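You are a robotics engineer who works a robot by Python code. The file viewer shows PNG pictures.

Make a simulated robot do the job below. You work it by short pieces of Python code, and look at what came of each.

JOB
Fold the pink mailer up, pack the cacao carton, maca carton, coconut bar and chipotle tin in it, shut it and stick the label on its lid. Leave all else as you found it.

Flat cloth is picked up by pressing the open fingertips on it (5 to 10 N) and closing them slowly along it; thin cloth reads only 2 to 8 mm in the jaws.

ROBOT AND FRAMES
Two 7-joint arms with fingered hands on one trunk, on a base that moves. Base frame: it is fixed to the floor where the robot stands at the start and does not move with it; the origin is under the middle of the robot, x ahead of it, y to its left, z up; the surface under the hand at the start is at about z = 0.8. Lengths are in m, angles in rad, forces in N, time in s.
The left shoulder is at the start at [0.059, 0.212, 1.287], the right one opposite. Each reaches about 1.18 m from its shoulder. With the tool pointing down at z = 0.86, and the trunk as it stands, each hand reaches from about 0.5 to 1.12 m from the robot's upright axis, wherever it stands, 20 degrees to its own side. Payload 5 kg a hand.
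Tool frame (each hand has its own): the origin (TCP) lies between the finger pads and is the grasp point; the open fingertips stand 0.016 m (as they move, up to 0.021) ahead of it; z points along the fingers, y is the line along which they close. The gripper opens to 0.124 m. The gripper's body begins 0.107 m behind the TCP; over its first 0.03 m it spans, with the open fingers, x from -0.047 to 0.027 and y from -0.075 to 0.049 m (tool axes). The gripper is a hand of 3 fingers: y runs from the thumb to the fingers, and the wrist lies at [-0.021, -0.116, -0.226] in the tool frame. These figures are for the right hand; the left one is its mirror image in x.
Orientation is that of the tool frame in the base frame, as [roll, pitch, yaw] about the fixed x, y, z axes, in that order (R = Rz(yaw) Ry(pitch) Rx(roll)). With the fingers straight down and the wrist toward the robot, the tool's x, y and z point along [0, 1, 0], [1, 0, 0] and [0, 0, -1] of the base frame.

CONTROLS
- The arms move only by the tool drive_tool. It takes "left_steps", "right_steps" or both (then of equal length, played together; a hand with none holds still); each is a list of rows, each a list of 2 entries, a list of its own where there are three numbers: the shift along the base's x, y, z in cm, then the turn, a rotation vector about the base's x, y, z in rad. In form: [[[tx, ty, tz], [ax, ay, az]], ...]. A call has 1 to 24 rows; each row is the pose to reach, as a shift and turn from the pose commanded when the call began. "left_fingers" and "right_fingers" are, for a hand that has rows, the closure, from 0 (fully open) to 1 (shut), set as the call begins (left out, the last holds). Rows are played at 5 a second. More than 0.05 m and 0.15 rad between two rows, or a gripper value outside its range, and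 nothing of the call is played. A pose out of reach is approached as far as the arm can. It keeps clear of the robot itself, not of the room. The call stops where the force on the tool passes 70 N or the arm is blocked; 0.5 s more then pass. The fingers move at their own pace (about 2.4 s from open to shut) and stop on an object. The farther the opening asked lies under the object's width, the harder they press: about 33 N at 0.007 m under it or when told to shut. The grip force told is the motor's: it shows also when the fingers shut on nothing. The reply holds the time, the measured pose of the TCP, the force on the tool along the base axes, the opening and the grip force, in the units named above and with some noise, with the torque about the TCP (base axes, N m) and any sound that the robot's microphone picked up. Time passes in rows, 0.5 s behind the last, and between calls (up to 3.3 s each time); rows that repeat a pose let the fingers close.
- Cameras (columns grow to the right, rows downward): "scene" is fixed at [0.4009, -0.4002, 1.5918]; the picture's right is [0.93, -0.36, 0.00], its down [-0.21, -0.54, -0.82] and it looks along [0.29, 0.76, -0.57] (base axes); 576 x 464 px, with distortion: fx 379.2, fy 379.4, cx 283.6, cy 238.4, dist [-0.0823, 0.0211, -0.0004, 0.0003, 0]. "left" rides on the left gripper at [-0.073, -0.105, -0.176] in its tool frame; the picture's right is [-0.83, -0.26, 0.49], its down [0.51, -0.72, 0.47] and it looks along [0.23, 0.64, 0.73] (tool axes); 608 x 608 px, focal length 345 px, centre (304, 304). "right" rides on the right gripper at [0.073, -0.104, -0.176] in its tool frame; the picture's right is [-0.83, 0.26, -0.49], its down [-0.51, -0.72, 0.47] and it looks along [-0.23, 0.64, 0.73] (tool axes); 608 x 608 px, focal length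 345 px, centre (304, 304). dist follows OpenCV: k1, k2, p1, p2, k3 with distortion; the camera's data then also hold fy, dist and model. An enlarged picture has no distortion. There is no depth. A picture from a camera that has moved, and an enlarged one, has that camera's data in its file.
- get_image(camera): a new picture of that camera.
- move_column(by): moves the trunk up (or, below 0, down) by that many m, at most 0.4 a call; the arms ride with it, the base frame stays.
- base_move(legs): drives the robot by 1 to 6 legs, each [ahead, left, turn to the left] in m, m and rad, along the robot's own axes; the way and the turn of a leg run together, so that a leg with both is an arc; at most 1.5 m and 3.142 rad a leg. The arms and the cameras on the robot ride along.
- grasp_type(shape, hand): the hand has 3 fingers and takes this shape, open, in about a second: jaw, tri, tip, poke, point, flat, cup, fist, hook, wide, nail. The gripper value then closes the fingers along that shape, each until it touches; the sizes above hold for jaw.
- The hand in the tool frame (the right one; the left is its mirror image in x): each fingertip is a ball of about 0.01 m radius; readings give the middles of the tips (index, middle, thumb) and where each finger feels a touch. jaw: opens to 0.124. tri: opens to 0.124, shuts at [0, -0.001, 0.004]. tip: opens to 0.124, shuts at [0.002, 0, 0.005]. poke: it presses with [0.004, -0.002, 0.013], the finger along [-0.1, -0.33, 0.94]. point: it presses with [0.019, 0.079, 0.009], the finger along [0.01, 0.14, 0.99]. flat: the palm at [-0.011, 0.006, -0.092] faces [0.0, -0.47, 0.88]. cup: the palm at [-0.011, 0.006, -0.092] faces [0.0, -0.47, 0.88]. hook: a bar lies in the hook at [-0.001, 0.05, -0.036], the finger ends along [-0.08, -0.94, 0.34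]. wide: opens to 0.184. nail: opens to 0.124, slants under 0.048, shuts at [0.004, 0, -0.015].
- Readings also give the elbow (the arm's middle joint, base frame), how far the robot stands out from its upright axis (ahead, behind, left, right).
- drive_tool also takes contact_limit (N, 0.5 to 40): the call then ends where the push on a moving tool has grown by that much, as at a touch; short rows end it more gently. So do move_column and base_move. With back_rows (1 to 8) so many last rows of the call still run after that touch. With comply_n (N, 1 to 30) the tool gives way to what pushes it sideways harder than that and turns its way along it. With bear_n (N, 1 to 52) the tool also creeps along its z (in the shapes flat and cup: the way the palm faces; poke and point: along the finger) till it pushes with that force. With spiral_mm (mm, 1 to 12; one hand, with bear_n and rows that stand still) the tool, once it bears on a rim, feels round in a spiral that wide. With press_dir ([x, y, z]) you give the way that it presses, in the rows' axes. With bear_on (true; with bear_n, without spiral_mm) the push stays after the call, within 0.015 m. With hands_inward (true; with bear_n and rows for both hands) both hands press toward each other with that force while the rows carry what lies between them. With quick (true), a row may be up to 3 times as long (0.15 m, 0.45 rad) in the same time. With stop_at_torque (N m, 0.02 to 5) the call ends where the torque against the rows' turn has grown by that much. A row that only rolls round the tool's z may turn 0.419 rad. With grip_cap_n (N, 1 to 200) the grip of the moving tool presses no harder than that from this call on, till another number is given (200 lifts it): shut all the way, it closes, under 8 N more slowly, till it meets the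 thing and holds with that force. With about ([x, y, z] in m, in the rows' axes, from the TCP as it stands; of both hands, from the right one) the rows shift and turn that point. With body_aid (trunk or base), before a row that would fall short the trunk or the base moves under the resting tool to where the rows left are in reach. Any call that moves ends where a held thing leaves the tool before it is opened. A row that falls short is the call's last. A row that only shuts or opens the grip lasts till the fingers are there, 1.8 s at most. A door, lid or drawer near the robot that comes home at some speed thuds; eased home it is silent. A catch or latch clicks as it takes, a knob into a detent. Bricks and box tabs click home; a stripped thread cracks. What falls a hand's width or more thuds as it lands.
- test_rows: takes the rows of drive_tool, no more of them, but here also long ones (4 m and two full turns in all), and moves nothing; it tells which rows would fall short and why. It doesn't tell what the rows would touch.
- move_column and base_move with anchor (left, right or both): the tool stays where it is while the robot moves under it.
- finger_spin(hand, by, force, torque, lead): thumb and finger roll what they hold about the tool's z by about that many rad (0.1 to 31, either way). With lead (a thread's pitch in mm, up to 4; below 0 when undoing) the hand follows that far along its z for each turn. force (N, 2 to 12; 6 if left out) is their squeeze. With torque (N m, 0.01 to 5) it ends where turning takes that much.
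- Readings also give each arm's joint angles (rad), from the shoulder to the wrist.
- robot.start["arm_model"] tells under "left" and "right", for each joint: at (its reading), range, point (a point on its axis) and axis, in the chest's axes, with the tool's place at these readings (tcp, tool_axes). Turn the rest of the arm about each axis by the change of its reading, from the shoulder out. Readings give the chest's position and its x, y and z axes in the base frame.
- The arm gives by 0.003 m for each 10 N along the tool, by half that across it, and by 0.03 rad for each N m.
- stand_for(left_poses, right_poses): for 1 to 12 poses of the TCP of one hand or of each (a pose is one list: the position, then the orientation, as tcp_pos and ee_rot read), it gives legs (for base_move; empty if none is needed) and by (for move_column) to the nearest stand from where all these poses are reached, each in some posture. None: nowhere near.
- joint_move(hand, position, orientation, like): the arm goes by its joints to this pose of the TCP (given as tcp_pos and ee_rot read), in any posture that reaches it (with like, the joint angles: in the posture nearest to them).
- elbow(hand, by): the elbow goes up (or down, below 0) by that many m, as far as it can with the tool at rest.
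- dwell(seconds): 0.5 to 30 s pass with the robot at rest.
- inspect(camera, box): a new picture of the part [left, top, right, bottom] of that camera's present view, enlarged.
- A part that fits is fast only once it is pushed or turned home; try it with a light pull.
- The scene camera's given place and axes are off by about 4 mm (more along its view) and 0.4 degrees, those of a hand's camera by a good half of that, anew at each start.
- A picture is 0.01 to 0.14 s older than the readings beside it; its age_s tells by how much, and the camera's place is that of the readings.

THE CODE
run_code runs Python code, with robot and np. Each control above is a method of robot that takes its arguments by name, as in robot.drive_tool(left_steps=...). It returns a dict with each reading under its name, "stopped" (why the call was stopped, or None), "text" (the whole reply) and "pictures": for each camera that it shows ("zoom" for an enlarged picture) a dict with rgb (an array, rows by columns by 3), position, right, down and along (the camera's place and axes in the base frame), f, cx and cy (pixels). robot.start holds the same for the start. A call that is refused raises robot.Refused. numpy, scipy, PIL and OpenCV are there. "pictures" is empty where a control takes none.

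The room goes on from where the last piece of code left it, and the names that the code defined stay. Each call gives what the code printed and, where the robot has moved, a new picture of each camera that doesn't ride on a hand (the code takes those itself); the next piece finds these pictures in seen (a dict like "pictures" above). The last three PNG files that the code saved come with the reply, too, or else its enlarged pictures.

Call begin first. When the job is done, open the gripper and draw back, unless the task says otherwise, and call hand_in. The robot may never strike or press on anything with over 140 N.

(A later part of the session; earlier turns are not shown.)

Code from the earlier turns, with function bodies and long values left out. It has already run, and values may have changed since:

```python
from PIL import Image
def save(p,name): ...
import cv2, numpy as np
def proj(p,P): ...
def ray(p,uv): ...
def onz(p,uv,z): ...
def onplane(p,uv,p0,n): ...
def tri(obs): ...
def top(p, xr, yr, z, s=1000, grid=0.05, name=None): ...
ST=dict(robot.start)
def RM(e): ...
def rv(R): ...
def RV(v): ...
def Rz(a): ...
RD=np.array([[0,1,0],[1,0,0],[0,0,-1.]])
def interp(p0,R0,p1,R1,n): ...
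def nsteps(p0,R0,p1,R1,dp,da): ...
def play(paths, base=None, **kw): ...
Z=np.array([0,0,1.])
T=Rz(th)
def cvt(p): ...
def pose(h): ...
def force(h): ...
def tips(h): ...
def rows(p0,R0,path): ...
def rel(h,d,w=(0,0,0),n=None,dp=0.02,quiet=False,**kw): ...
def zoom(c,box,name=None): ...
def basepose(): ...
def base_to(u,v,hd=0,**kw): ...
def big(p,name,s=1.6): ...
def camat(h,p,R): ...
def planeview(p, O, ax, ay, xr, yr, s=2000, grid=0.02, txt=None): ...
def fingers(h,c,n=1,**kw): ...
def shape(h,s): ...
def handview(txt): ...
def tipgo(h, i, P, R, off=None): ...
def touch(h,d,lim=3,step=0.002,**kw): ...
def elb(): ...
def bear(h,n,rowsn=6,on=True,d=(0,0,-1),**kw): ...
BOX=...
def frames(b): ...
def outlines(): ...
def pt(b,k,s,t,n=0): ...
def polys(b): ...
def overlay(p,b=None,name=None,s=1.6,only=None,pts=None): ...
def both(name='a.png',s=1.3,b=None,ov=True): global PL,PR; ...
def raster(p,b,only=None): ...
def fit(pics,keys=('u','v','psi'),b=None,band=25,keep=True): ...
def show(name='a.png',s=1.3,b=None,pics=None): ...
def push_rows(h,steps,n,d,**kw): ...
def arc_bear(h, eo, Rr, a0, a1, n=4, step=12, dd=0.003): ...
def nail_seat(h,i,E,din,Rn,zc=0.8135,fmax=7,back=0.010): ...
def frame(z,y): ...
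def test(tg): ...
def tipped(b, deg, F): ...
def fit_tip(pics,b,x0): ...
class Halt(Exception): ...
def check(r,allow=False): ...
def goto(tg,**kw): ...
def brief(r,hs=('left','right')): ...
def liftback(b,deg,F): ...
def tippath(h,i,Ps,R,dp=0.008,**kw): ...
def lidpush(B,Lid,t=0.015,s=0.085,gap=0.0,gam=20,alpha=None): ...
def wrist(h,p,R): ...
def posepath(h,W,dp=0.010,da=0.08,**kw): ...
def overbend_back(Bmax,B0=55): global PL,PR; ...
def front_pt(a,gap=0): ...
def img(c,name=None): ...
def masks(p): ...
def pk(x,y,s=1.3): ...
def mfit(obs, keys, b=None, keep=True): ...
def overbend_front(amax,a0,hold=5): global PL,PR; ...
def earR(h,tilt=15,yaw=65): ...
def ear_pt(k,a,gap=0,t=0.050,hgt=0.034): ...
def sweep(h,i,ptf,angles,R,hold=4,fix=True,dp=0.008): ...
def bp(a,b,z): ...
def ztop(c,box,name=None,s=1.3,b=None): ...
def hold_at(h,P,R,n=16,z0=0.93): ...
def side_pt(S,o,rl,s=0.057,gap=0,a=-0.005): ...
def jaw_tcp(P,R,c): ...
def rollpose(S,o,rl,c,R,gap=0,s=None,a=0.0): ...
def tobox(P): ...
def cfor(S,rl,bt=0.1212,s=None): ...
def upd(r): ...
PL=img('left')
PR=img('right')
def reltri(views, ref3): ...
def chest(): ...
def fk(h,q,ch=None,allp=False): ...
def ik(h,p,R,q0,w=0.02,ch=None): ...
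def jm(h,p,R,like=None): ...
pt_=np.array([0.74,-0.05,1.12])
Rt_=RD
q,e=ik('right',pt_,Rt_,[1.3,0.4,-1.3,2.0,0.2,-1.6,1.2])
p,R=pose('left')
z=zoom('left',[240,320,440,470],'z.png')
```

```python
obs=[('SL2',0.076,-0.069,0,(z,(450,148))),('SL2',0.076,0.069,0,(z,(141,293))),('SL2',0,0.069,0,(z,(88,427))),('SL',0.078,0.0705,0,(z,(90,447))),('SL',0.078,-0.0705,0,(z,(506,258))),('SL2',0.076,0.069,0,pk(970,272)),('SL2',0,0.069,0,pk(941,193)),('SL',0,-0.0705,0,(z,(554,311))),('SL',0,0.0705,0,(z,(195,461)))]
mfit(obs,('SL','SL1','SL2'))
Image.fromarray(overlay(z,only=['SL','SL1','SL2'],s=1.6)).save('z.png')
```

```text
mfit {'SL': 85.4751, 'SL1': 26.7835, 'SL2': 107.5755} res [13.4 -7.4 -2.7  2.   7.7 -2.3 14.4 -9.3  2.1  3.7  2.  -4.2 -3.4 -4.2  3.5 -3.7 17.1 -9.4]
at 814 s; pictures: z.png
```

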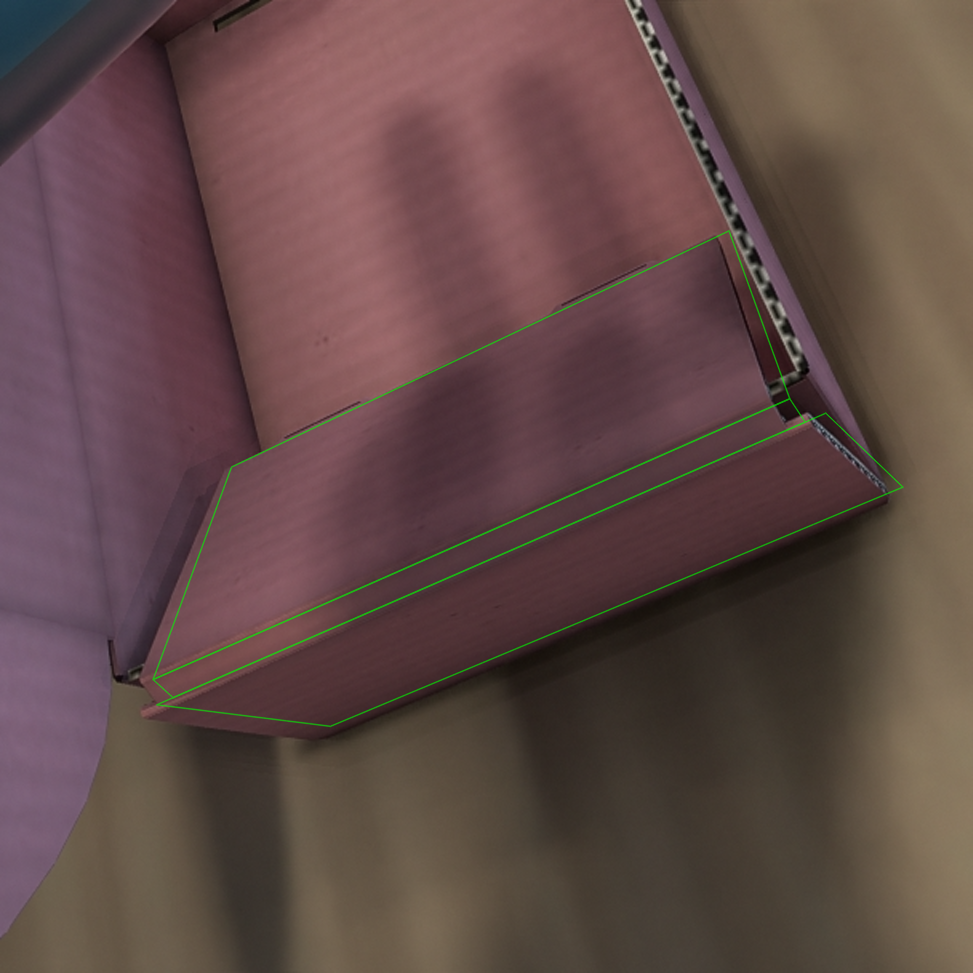

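```python
BOX.update(SL=85,SL1=40,SL2=96)
PALM={'left':np.array([0.011,0.006,-0.092]),'right':np.array([-0.011,0.006,-0.092])}
def palmR(h,roll=0.2,pitch=0.0):
    sg=1 if h=='left' else -1
    R=frame([0,-0.47*sg,-0.88],[0,-0.88*sg,0.47])
    return Rz(BOX['psi'])@RV([0,roll,0])@RV([pitch*sg,0,0])@R
Rp=palmR('left',0.2)
ridge=pt(BOX,'SL2',0,0.012,0); print(ridge,tobox(ridge))
pp=ridge+[0,0,0.05]-Rp@PALM['left']
print('thumb',tobox(pp+Rp@np.array(ST['left_fingertips'][2])),'mid',tobox(pp+Rp@np.array(ST['left_fingertips'][1])),'wrist',wrist('left',pp,Rp))
test({'left':[(pp,Rp),(pp-[0,0,0.05],Rp)]})
q,e=ik('left',pp-[0,0,0.05],Rp,ST['left_joint angles']); print(q.round(2),e,fk('left',q,allp=True)[2].round(3))
```

```text
[0.82   0.583  0.8855] [0.012  0.1108 0.0834]
thumb [-0.0584  0.0433  0.1418] mid [ 0.0138 -0.03    0.1259] wrist [0.8453 0.7532 0.9931]
every row is in reach
left fingertips at the last pose, as now bent (base frame): [[0.624, 0.666, 0.888], [0.656, 0.663, 0.878], [0.567, 0.712, 0.894]]
[ 0.97  0.68 -0.57  1.28  1.98 -1.47 -1.33] 0.0003889622179683697 [[0.178 0.448 1.284]
 [0.178 0.531 1.284]
 [0.237 0.622 1.19 ]
 [0.409 0.819 0.978]
 [0.552 0.816 0.95 ]
 [0.846 0.753 0.943]
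 [0.84  0.703 0.92 ]]
at 814 s; pictures: scene
```

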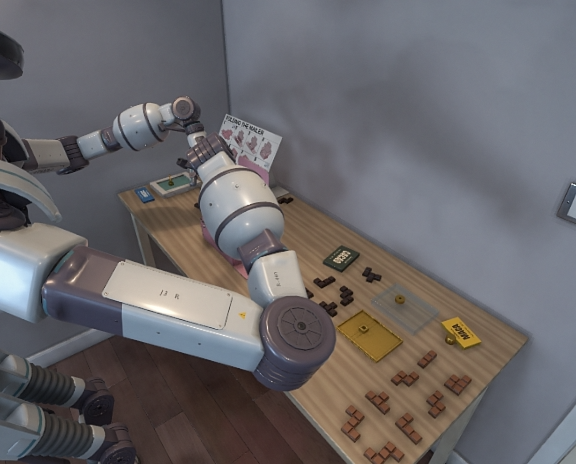

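```python
goto({'left':(pp,Rp)}); elb()
Rr=Rz(0.45)@RV([0,-0.25,0])@RD
r=test({'right':[([0.72,0.31,0.97],Rr)]})
goto({'right':([0.72,0.31,0.97],Rr)}); print(ST['right_joint angles']); elb()
both('a.png',ov=False)
```

```text
t=815.5
  left p [0.7924 0.5441 0.8519] z [-0.18 -0.47 -0.86] y [ 0.07 -0.88  0.47] F [-0.4 -0.4 -0.3] w 0.0001 gf 0.0
elbows [0.413 0.84  0.996] [ 0.51  -0.209  1.135]
every row is in reach
right fingertips at the last pose, as now bent (base frame): [[0.642, 0.56, 0.984], [0.659, 0.543, 0.982], [0.546, 0.459, 0.95]]
t=816.5
  right p [0.7195 0.3083 0.9688] z [ 0.22  0.11 -0.97] y [0.87 0.42 0.25] F [ 0.4 -0.  -1.1] w 0.1211 gf 0.0
[1.306, 0.782, -1.173, 2.328, 0.433, -1.278, 0.988]
elbows [0.41  0.838 1.003] [ 0.474 -0.205  1.07 ]
at 817 s; pictures: scene, a.png
```

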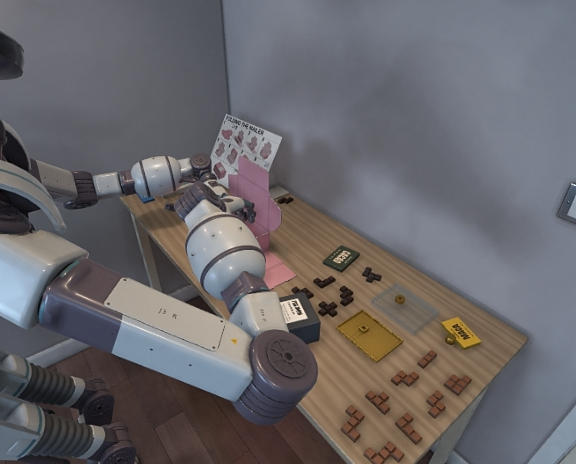

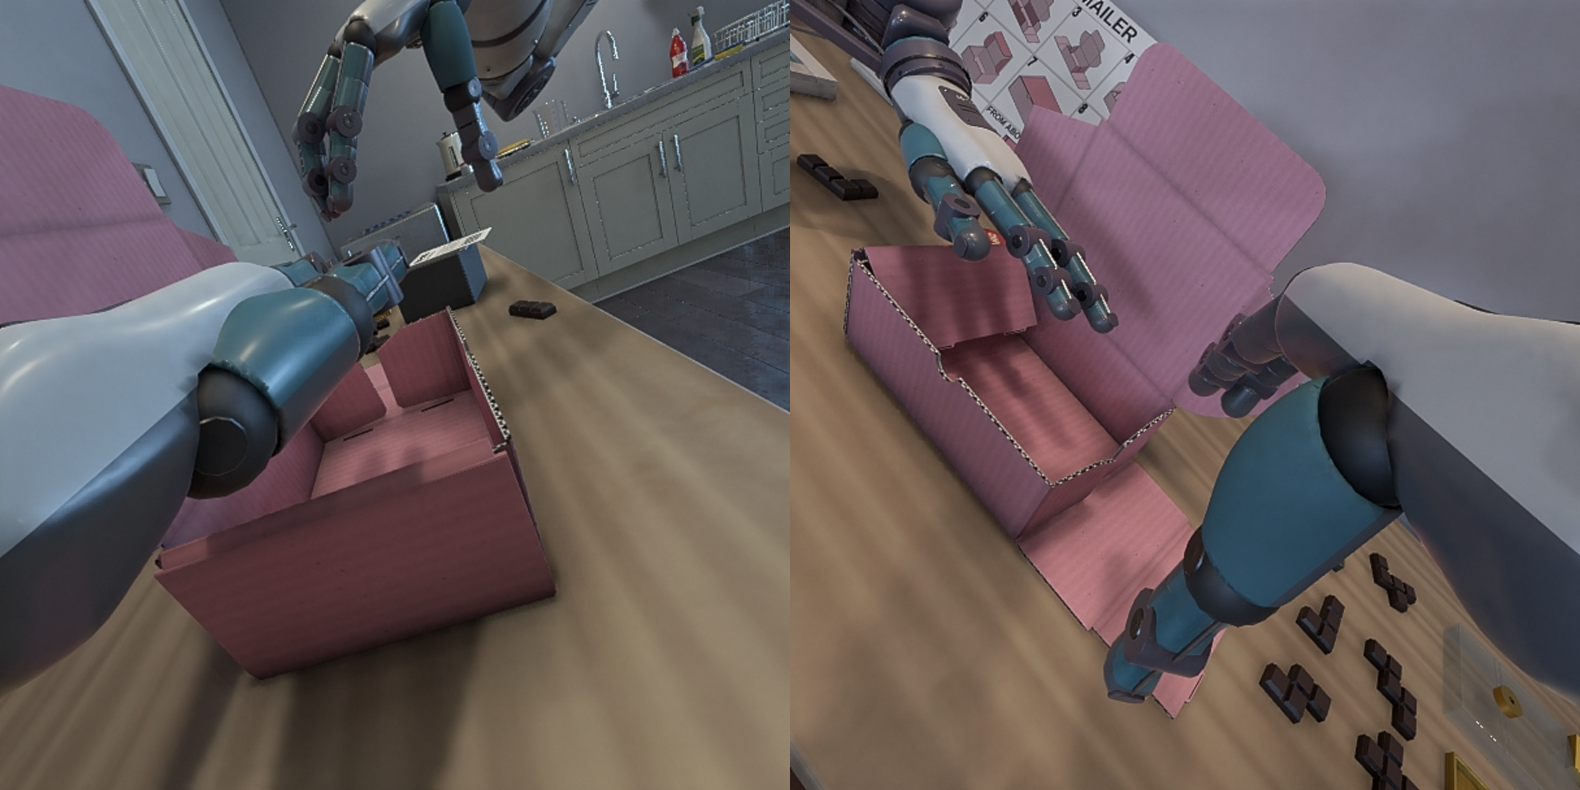

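```python
Rp=palmR('left',0.4)
ridge=pt(BOX,'SL2',0,0.005,0)
pp=ridge+[0,0,0.045]-Rp@PALM['left']
goto({'left':(pp,Rp)}); elb()
r=touch('left',[0,0,-0.05],lim=3,step=0.003)
p,R=pose('left'); print(tobox(p+R@PALM['left']),T.T@np.array(ST['left_wrist_torque']),force('left'),tobox(p))
both('a.png',ov=False)
```

```text
t=817.4
  left p [0.7699 0.5466 0.8607] z [-0.36 -0.46 -0.81] y [ 0.17 -0.89  0.43] F [0.3 0.2 0.6] w 0.0001 gf 0.1
elbows [0.415 0.838 1.002] [ 0.474 -0.207  1.071]
t=821.1
  left p [0.77   0.5464 0.8108] z [-0.36 -0.46 -0.81] y [ 0.17 -0.89  0.43] F [-0.   0.3  1.8] w 0.0001 gf 0.0
[0.0059 0.1111 0.0816] [ 0.0627 -0.1028  0.    ] [-0.0079  0.3161  1.8   ] [-0.0373  0.0732  0.0087]
at 821 s; pictures: scene, a.png
```

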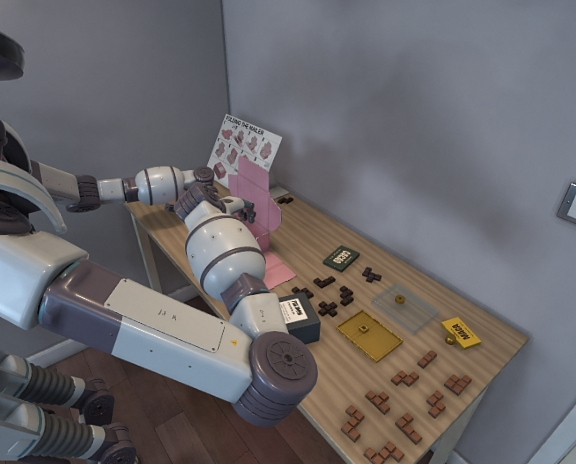

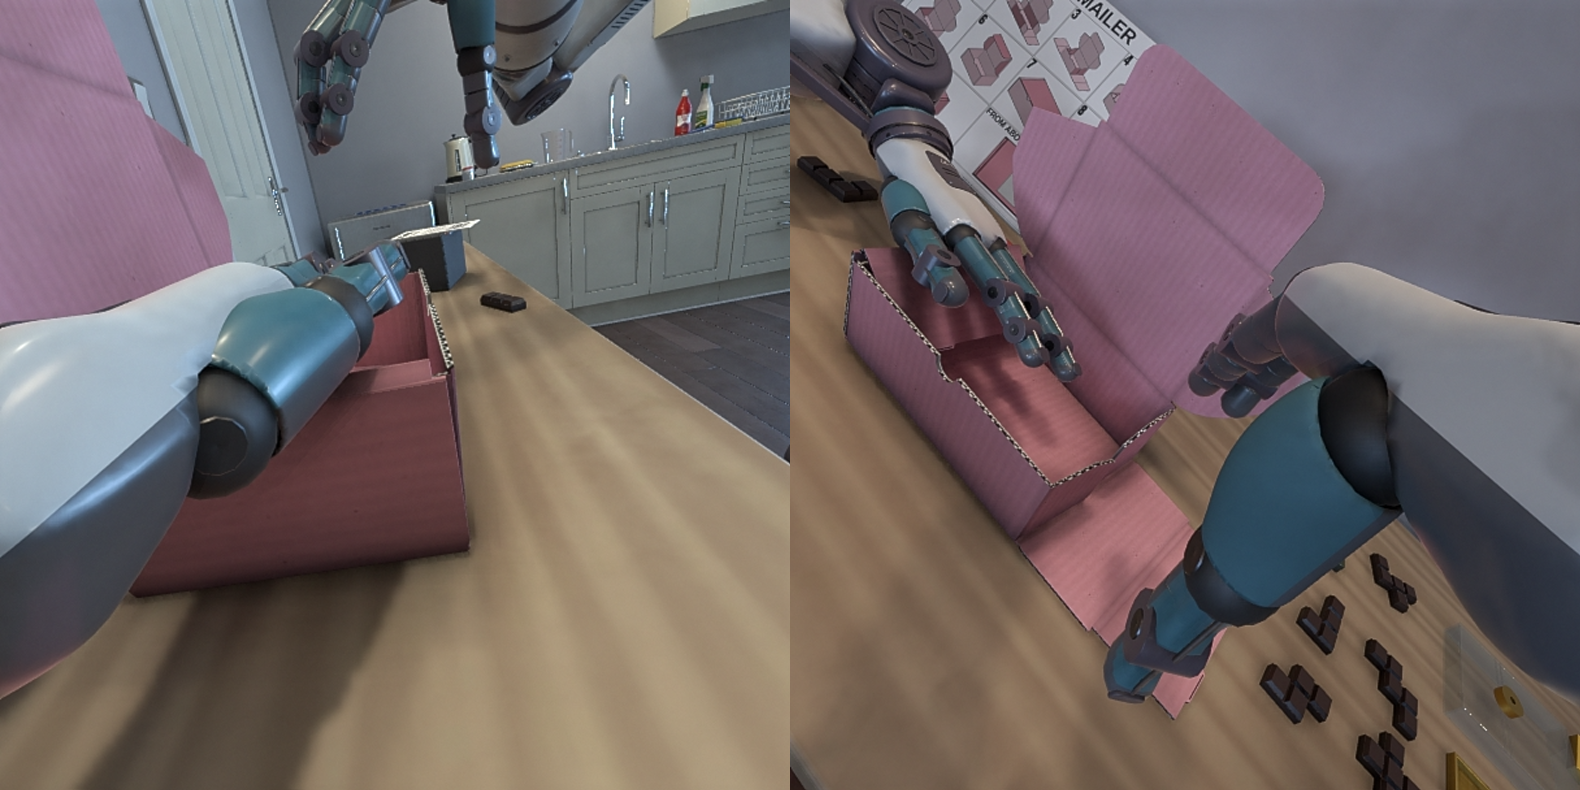

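```python
def cpt(h):
    F=force(h);M=T.T@np.array(ST[h+'_wrist_torque']);p,R=pose(h); return F,M,p
def contact_at(h,zb):
    F,M,p=cpt(h); r0=np.cross(F,M)/(F@F); t=(BOX['z']+zb-p[2]-r0[2])/F[2]; return tobox(p+r0+t*F)
ims=[]
for N in (10,20,30):
    r=bear('left',N,rowsn=10); p,R=pose('left'); print(N,tobox(p+R@PALM['left']),contact_at('left',0.082))
    ims.append(zoom('right',[30,170,230,370])['rgb'])
    if r['stopped']: break
Image.fromarray(np.hstack(ims)).save('z.png')
```

```text
t=823.6
  left p [0.7701 0.5474 0.8082] z [-0.35 -0.45 -0.82] y [ 0.16 -0.89  0.42] F [-0.6 -0.   8.3] w 0.0001 gf 0.1
  + left_mean force: [-0.56, -0.43, 8.26]
  + left_touch: [None, None, [-0.0232, 0.0001, -0.0821]]
10 [0.0053 0.1112 0.0799] [-0.0038  0.1187  0.082 ]
t=826.2
  left p [0.7697 0.5473 0.8067] z [-0.35 -0.45 -0.83] y [ 0.16 -0.9   0.42] F [ 0.7 -0.8 18.5] w 0.0001 gf 0.0
  + left_mean force: [1.17, 0.15, 17.79]
  + left_touch: [None, None, [-0.0238, 0.0014, -0.0839]]
20 [0.0047 0.1104 0.0789] [-0.017   0.1103  0.082 ]
t=828.5
  left p [0.7707 0.5462 0.805 ] z [-0.34 -0.44 -0.83] y [ 0.16 -0.9   0.41] F [-4.2  0.7 29.7] w 0.0001 gf 0.0
  + left_mean force: [-2.39, 0.04, 28.25]
  + left_touch: [None, None, [-0.0228, 0.0009, -0.0841]]
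30 [0.0049 0.1091 0.0778] [-0.0273  0.1081  0.082 ]
at 829 s; pictures: scene, z.png
```

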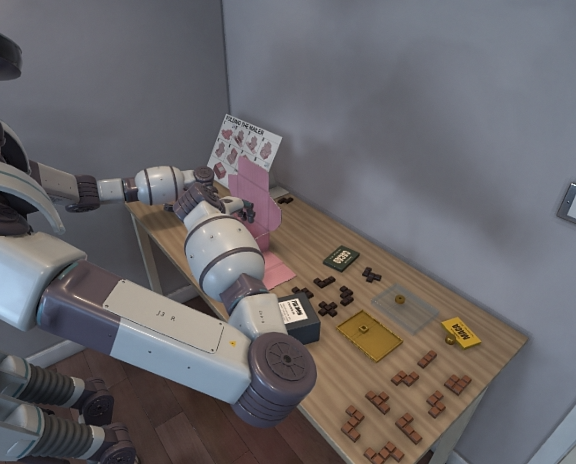

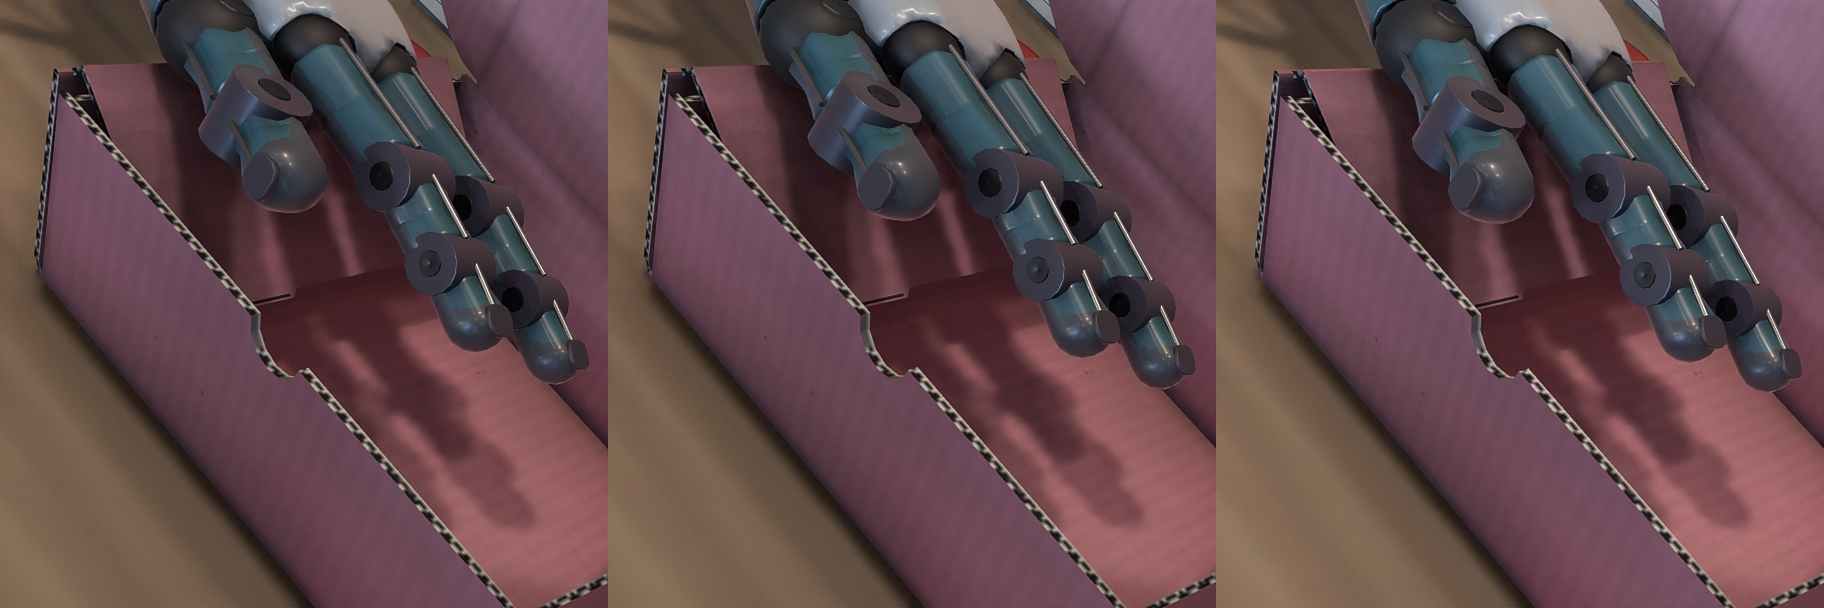

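```python
z1=zoom('right',[35,180,95,240]); z2=zoom('right',[20,180,140,300])
eb=Rz(BOX['psi'])@np.array([0,1,0.]); ea=Rz(BOX['psi'])@np.array([1,0,0.])
v1=planeview(z1,bp(-0.070,0,0),-eb,-Z,(-0.125,-0.085),(-0.095,-0.055),s=15000,grid=0.005)
v2=planeview(z2,bp(-0.070,0,0),-eb,-Z,(-0.135,-0.035),(-0.095,0.005),s=6000,grid=0.01)
Image.fromarray(np.hstack([z1['rgb'][:600],v1[:600],v2[:600]])).save('z.png')
both('a.png',ov=False)
```

```text
at 829 s; pictures: z.png, a.png
```

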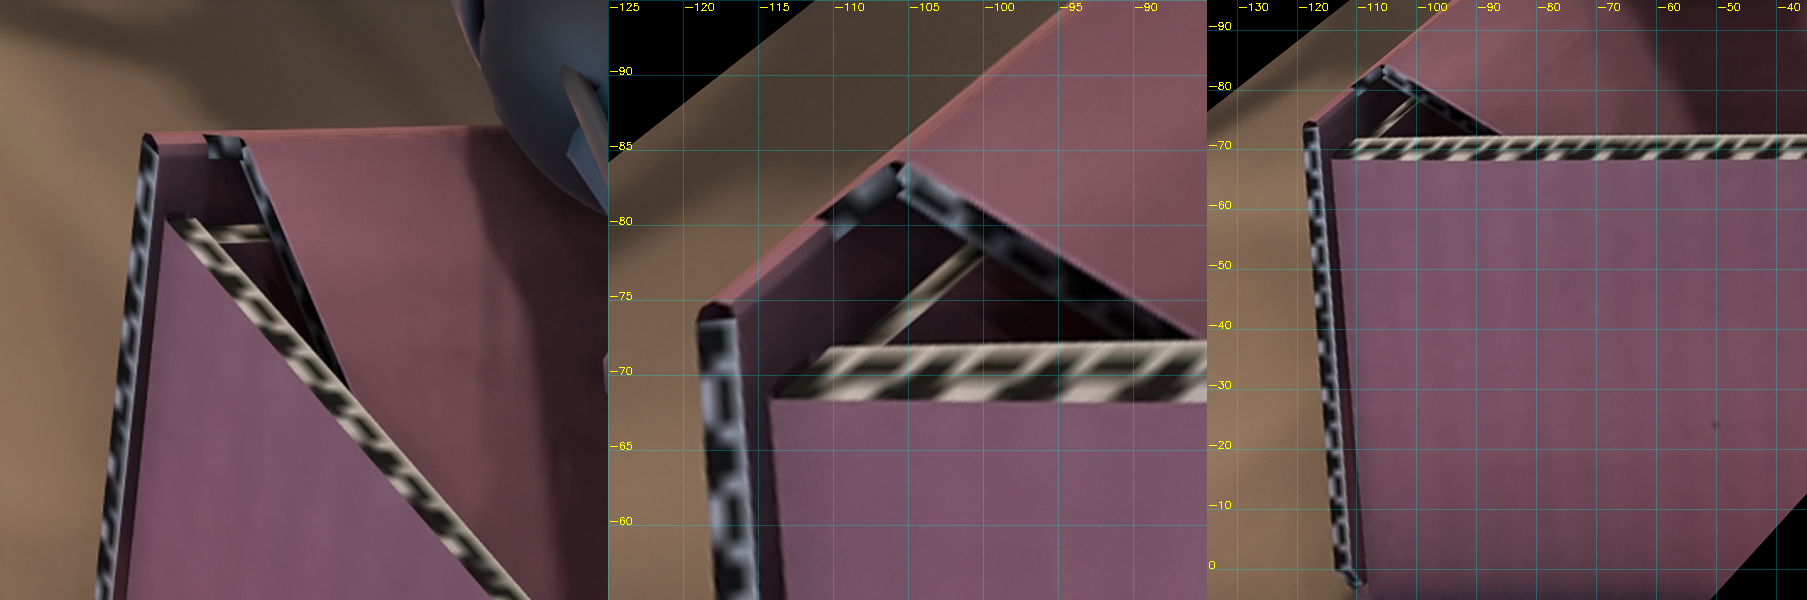

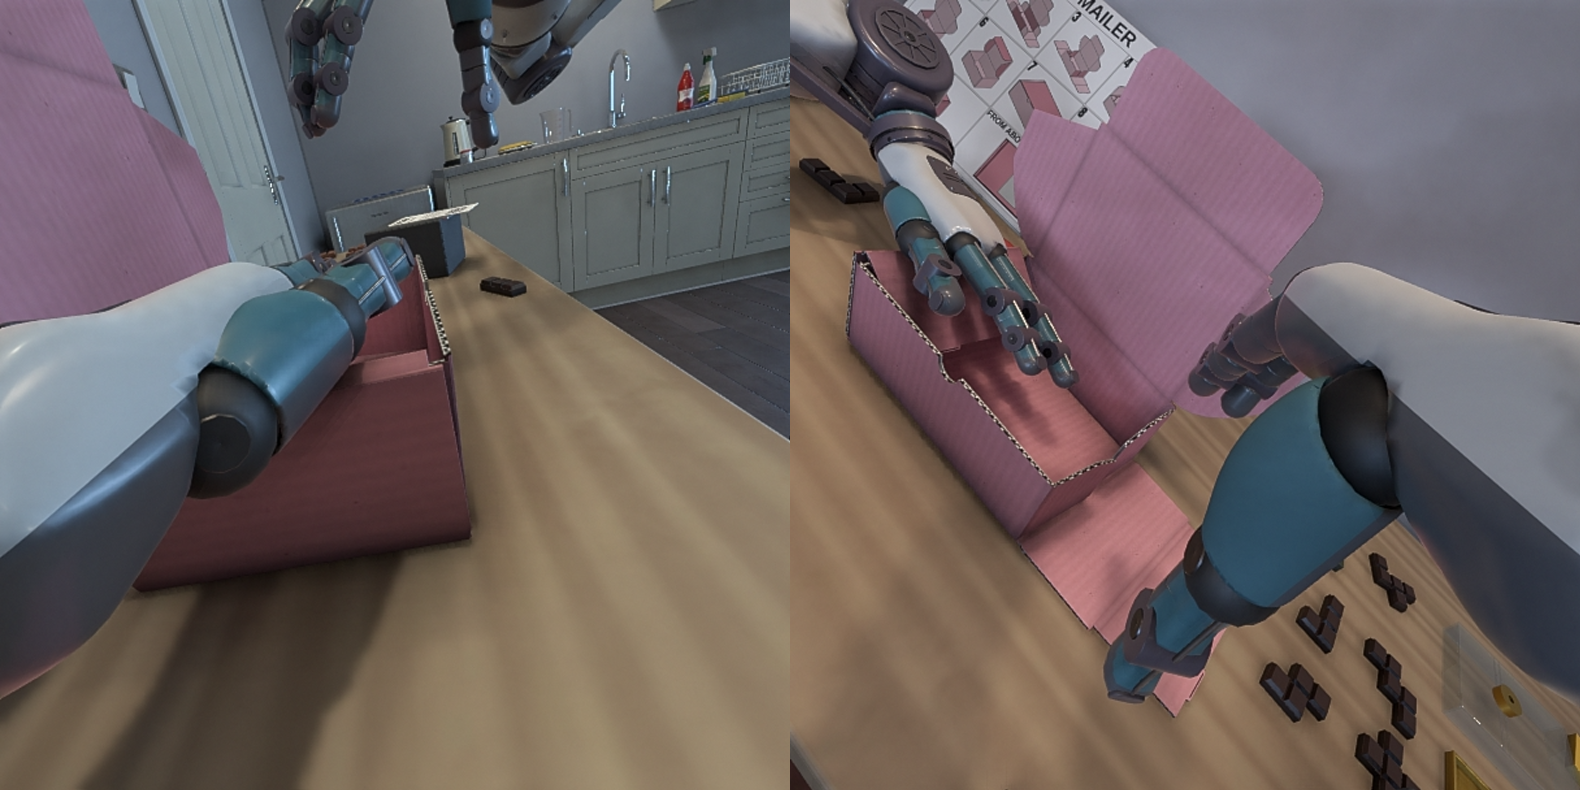

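```python
p,R=pose('left'); print(ST['left_touch']); print(tobox(p+R@np.array(ST['left_touch'][2])), contact_at('left',0.08), force('left'))
print(ST['left_fingertips'])
z3=zoom('left',[250,250,370,370]); 
v=planeview(z3,bp(-0.066,0,0),-eb,-Z,(-0.125,-0.085),(-0.095,-0.055),s=15000,grid=0.005)
Image.fromarray(np.hstack([z3['rgb'][:600],v[:600]])).save('z.png')
print(tobox(PL['position']),tobox(PR['position']))
```

```text
[None, None, [-0.0228, 0.0009, -0.0841]]
[-0.03    0.1097  0.0817] [-0.027  0.108  0.08 ] [-4.1919  0.6542 29.7   ]
[[-0.0155, 0.1184, -0.03], [0.0149, 0.1303, -0.0241], [-0.052, 0.0692, -0.0577]]
[-0.0656  0.245   0.1351] [-0.2477 -0.1657  0.3124]
at 829 s; pictures: z.png
```

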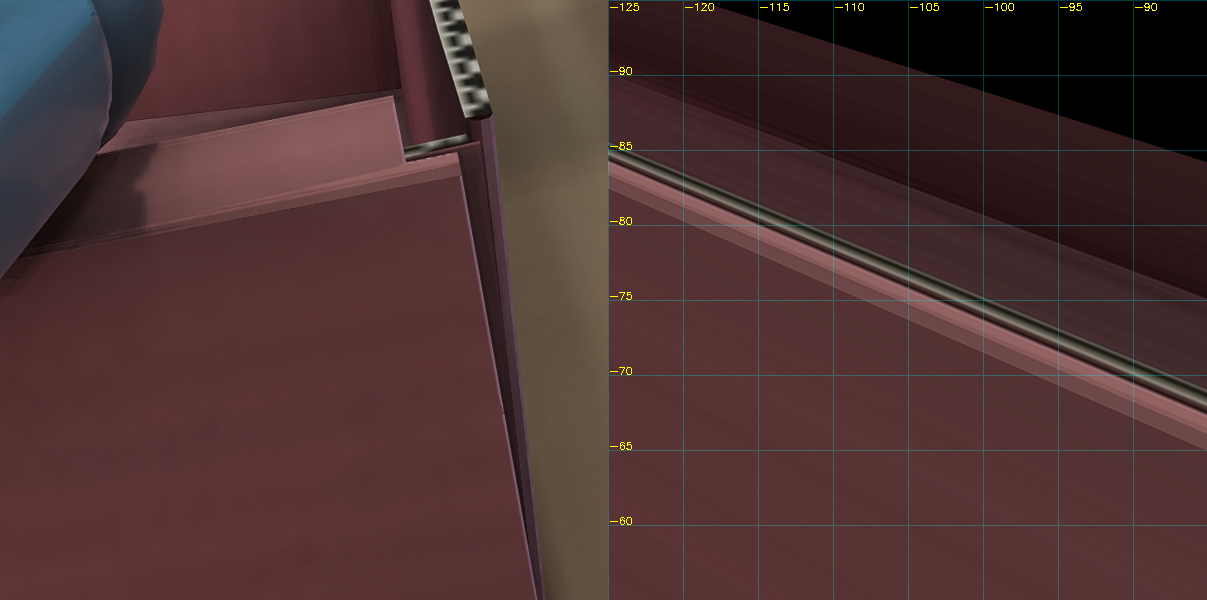

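```python
def prof(txt,cam='right',a=-0.069):
    c=proj(PR if cam=='right' else PL,bp(a,0.104,0.076))[0]
    zz=zoom(cam,[c[0]-28,c[1]-28,c[0]+28,c[1]+28])
    return planeview(zz,bp(a,0,0),-eb,-Z,(-0.122,-0.082),(-0.092,-0.062),s=15000,grid=0.005,txt=txt)
ims=[prof('30')]
r=bear('left',42,rowsn=20); p,R=pose('left'); print(tobox(p+R@PALM['left']),contact_at('left',0.082)); ims.append(prof('42'))
r=bear('left',3,rowsn=15); p,R=pose('left'); print(tobox(p+R@PALM['left']),contact_at('left',0.082)); ims.append(prof('3'))
Image.fromarray(np.hstack(ims)).save('z.png')
```

```text
t=832.8
  left p [0.7735 0.548  0.8014] z [-0.32 -0.44 -0.84] y [ 0.15 -0.9   0.41] F [-0.8  4.1 40.6] w 0.0001 gf 0.1
  + left_mean force: [-2.55, 2.3, 40.3]
  + left_touch: [None, None, [-0.0228, 0.0, -0.0844]]
[0.0059 0.1109 0.0751] [-0.0096  0.1104  0.082 ]
t=836.1
  left p [0.7696 0.5473 0.8053] z [-0.35 -0.46 -0.82] y [ 0.17 -0.89  0.43] F [-0.  -1.1  4.1] w 0.0001 gf 0.1
  + left_mean force: [-0.21, 0.52, 7.61]
  + left_touch: [None, None, [-0.0261, -0.0014, -0.0825]]
[0.0051 0.1116 0.0766] [0.0075 0.0969 0.082 ]
at 836 s; pictures: scene, z.png
```

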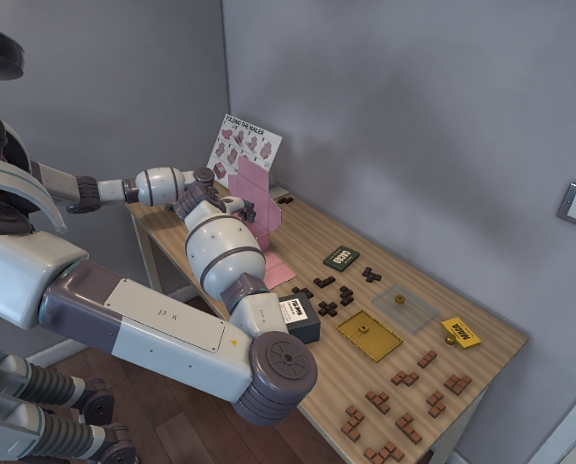

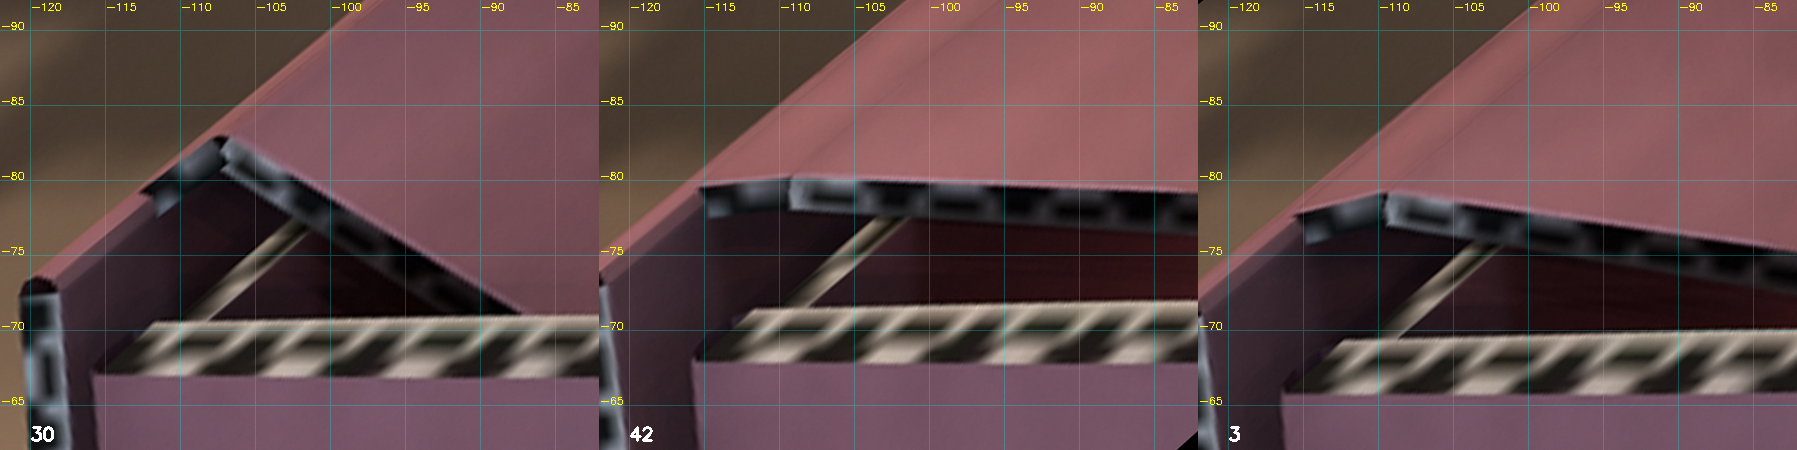

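```python
p,R=pose('left')
goto({'left':(p+[0,0,0.07],R)})
RLh=Rz(-np.pi/2+BOX['psi'])@RD
Rj=RV(ea*0.25)@RLh; print(Rj.round(2))
goto({'left':(bp(0,0.085,0.15),Rj)}); elb()
shape('left','jaw'); print(ST['left_joint angles'])
both('a.png',ov=False)
BOX.update(SL=86,SL1=75,SL2=25); fit([PL,PR],('u','v','psi')); show('a.png')
save(prof('free'),'z.png') if False else Image.fromarray(prof('free')).save('z.png')
```

```text
t=836.9
  left p [0.7675 0.5466 0.875 ] z [-0.35 -0.46 -0.82] y [ 0.17 -0.89  0.43] F [ 0.4 -0.   1.6] w 0.0001 gf 0.1
[[ 1.   -0.02  0.  ]
 [-0.02 -0.97  0.25]
 [ 0.   -0.25 -0.97]]
t=838.8
  left p [0.8089 0.5574 0.9508] z [ 0.    0.24 -0.97] y [-0.02 -0.97 -0.24] F [ 0.5 -0.1  0.6] w 0.0001 gf 0.1
elbows [0.473 0.856 1.092] [ 0.476 -0.204  1.07 ]
[1.333, 0.798, -0.833, 1.691, 1.477, -1.593, -0.874]
fit {'u': 0.8066, 'v': 0.4731, 'psi': -0.0182}
at 840 s; pictures: scene, a.png, z.png
```

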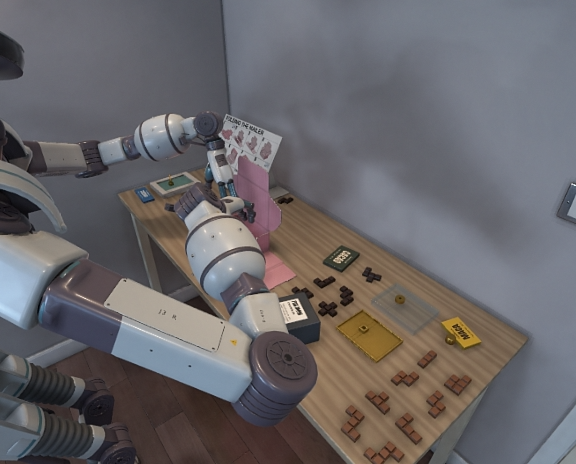

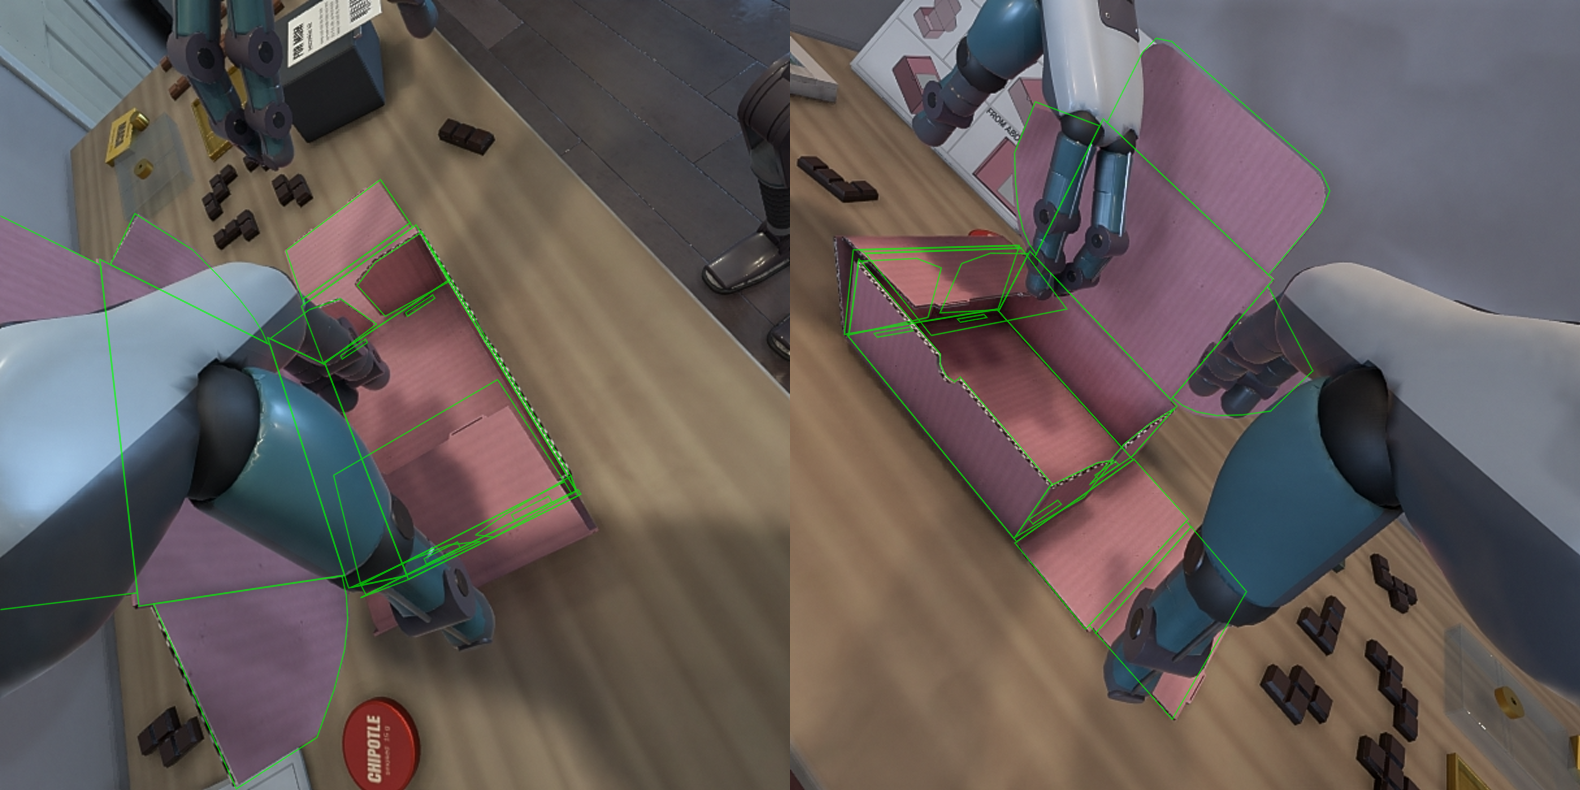

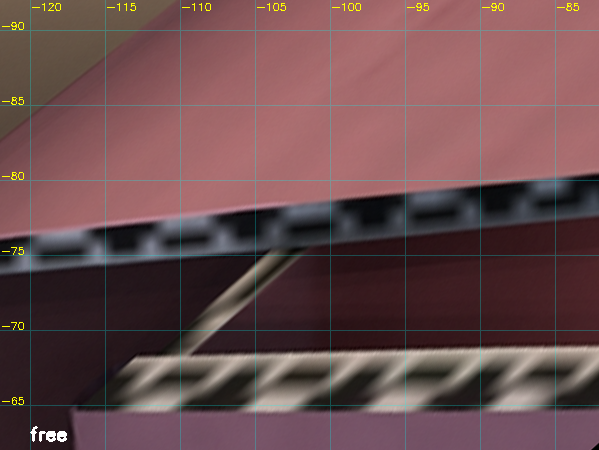

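```python
obs=[('SL',0.078,-0.073,0,pk(598,529)),('SL',0.078,0.073,0,pk(374,634)),('SL2',0.076,-0.066,0,pk(508,406)),('SL',0.078,-0.073,0,pk(834,238)),('SL',0.078,0.073,0,pk(1010,235))]
BOX.update(SL=73,SL1=75,SL2=25); mfit(obs,('SL','SL2'))
RRh=Rz(np.pi/2+BOX['psi'])@RD
P=bp(-0.005,-0.115,0)
test({'right':[([P[0],P[1],0.96],RRh),([P[0],P[1],0.82],RRh)]})
for zz in (0.96,0.82):
    q,e=ik('right',np.array([P[0],P[1],zz]),RRh,ST['right_joint angles']); print(q.round(2),e,fk('right',q,allp=True)[2][3].round(3))
```

```text
mfit {'SL': 70.139, 'SL2': 32.3031} res [ 2.  -2.1  1.6 -1.6  2.7 -1.9  1.2 -2.1 -4.3 -0.1]
every row is in reach
right fingertips at the last pose, as now bent (base frame): [[0.63, 0.642, 0.818], [0.653, 0.649, 0.816], [0.678, 0.507, 0.819]]
[ 1.37  0.48 -0.95  1.71  1.4  -1.36 -0.56] 0.0012419052995800673 [ 0.554 -0.088  1.054]
[ 1.25  0.48 -1.03  1.6   1.34 -1.2  -0.7 ] 0.0014725033444108276 [ 0.522 -0.085  1.007]
at 840 s; pictures: scene
```

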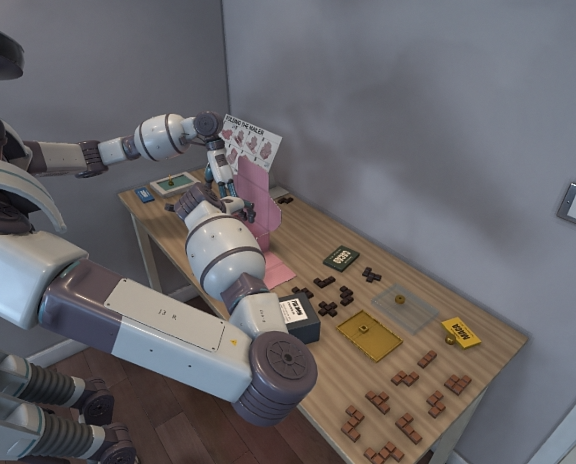

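```python
goto({'left':(bp(-0.005,0.11,0.15),Rj)},quiet=True)
P=bp(-0.008,-0.13,0)
goto({'right':([0.76,0.32,0.98],Rz(0.6)@RD)},quiet=True)
hold_at('right',P,RRh,n=16,z0=0.96); print(ST['right_joint angles']); elb()
both('a.png')
```

```text
t=849.0
  right p [0.7963 0.3442 0.8172] z [ 0.01  0.03 -1.  ] y [0.02 1.   0.03] F [-3.6 -4.5 18.4] w 0.1210 gf 0.0
  + right_mean force: [-0.47, -2.9, 13.64]
  + right_touch: [None, [-0.0107, 0.0737, 0.0165], [-0.0002, -0.0725, 0.0121]]
[[0.7889 0.4156 0.8165]
 [0.8126 0.4142 0.8137]
 [0.7949 0.2706 0.8129]]
[1.379, 0.574, -1.25, 1.611, 1.496, -1.014, -0.71]
elbows [0.464 0.87  1.1  ] [ 0.536 -0.122  1.06 ]
at 849 s; pictures: scene, a.png
```

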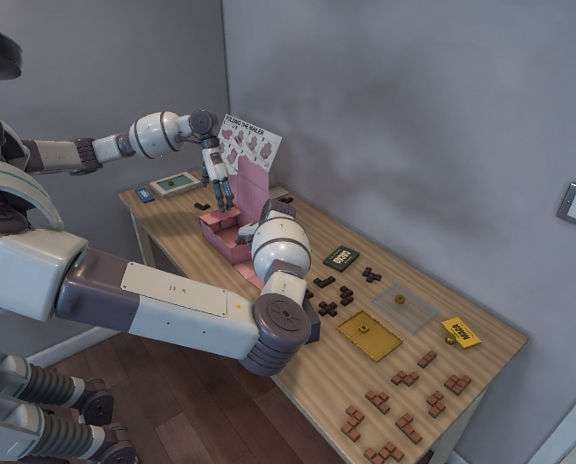

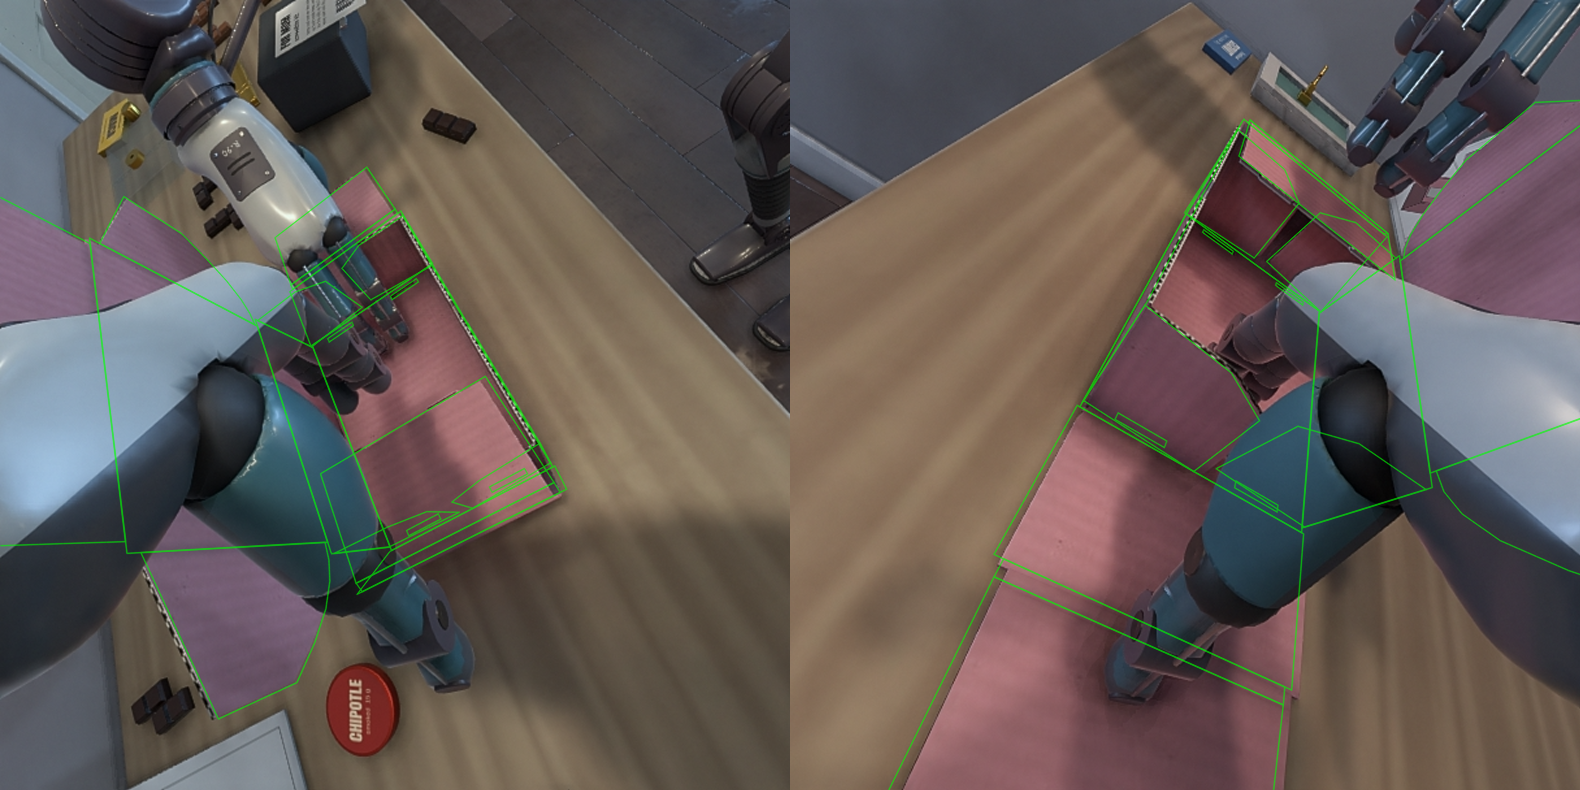

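```python
def pinchpose(S,Pt,Pf,a=-0.004):
    sg=1 if S=='L' else -1
    A=bp(a,sg*Pt[0],Pt[1]); B=bp(a,sg*Pf[0],Pf[1]); y=B-A; d=np.linalg.norm(y)
    R=frame(-Z-(-Z@y)*y/d**2,y); c=float(np.clip(1-(d-0.0205)/0.123,0,1))
    return (A+B)/2-R[:,2]*0.004,R,c
def fpos(phi,s,gap=0):
    f=np.radians(phi); n=0.0108+gap
    return np.array([0.101-s*np.cos(f)-n*np.sin(f),0.078-s*np.sin(f)+n*np.cos(f)])
def btips(h): return np.array([tobox(t) for t in tips(h)]).round(4).tolist()
def pstep(S,Pt,Pf,a=-0.004,**kw):
    h='left' if S=='L' else 'right'
    p,R,c=pinchpose(S,Pt,Pf,a); r=goto({h:(p,R)},dp=0.004,da=0.05,quiet=True,**{h+'_fingers':c},**kw)
    print('c %.2f'%c,[t[1:] for t in btips(h)],force(h).round(1),round(r[h+'_grasp_force'],1),[x is not None for x in r.get(h+'_touch',[])]); return r
p,R,c=pinchpose('L',(0.155,0.10),(0.066,0.15))
goto({'left':(p,R)},left_fingers=c,left_=None) if False else goto({'left':(p,R)},left_fingers=c,grip_cap_n=40)
pstep('L',(0.155,0.060),(0.066,0.112))
pstep('L',(0.135,0.060),(0.050,0.108))
pstep('L',(0.124,0.060),(0.040,0.100))
pstep('L',(0.118,0.060),fpos(0,0.066,0.003))
both('a.png',ov=False)
```

```text
t=851.5
  left p [0.8061 0.5873 0.9276] z [-0.01 -0.49 -0.87] y [-0.02 -0.87  0.49] F [-0.3  0.1  0.7] w 0.0820 gf 0.0
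c 0.33 [[0.0645, 0.1118], [0.0637, 0.1119], [0.1542, 0.0604]] [ 0.1 -0.  -0.4] 0.0 []
c 0.37 [[0.0506, 0.1061], [0.0503, 0.1064], [0.1373, 0.0591]] [ 0.4 -0.2 -0.4] 0.0 [False, False, True]
c 0.41 [[0.037, 0.1001], [0.0378, 0.1003], [0.1266, 0.0588]] [ 0.7 -0.3  0.4] 0.1 [False, False, True]
c 0.44 [[0.0391, 0.0901], [0.0381, 0.0909], [0.1214, 0.0592]] [0.2 0.4 0.6] 0.1 [False, False, True]
at 860 s; pictures: scene, a.png
```

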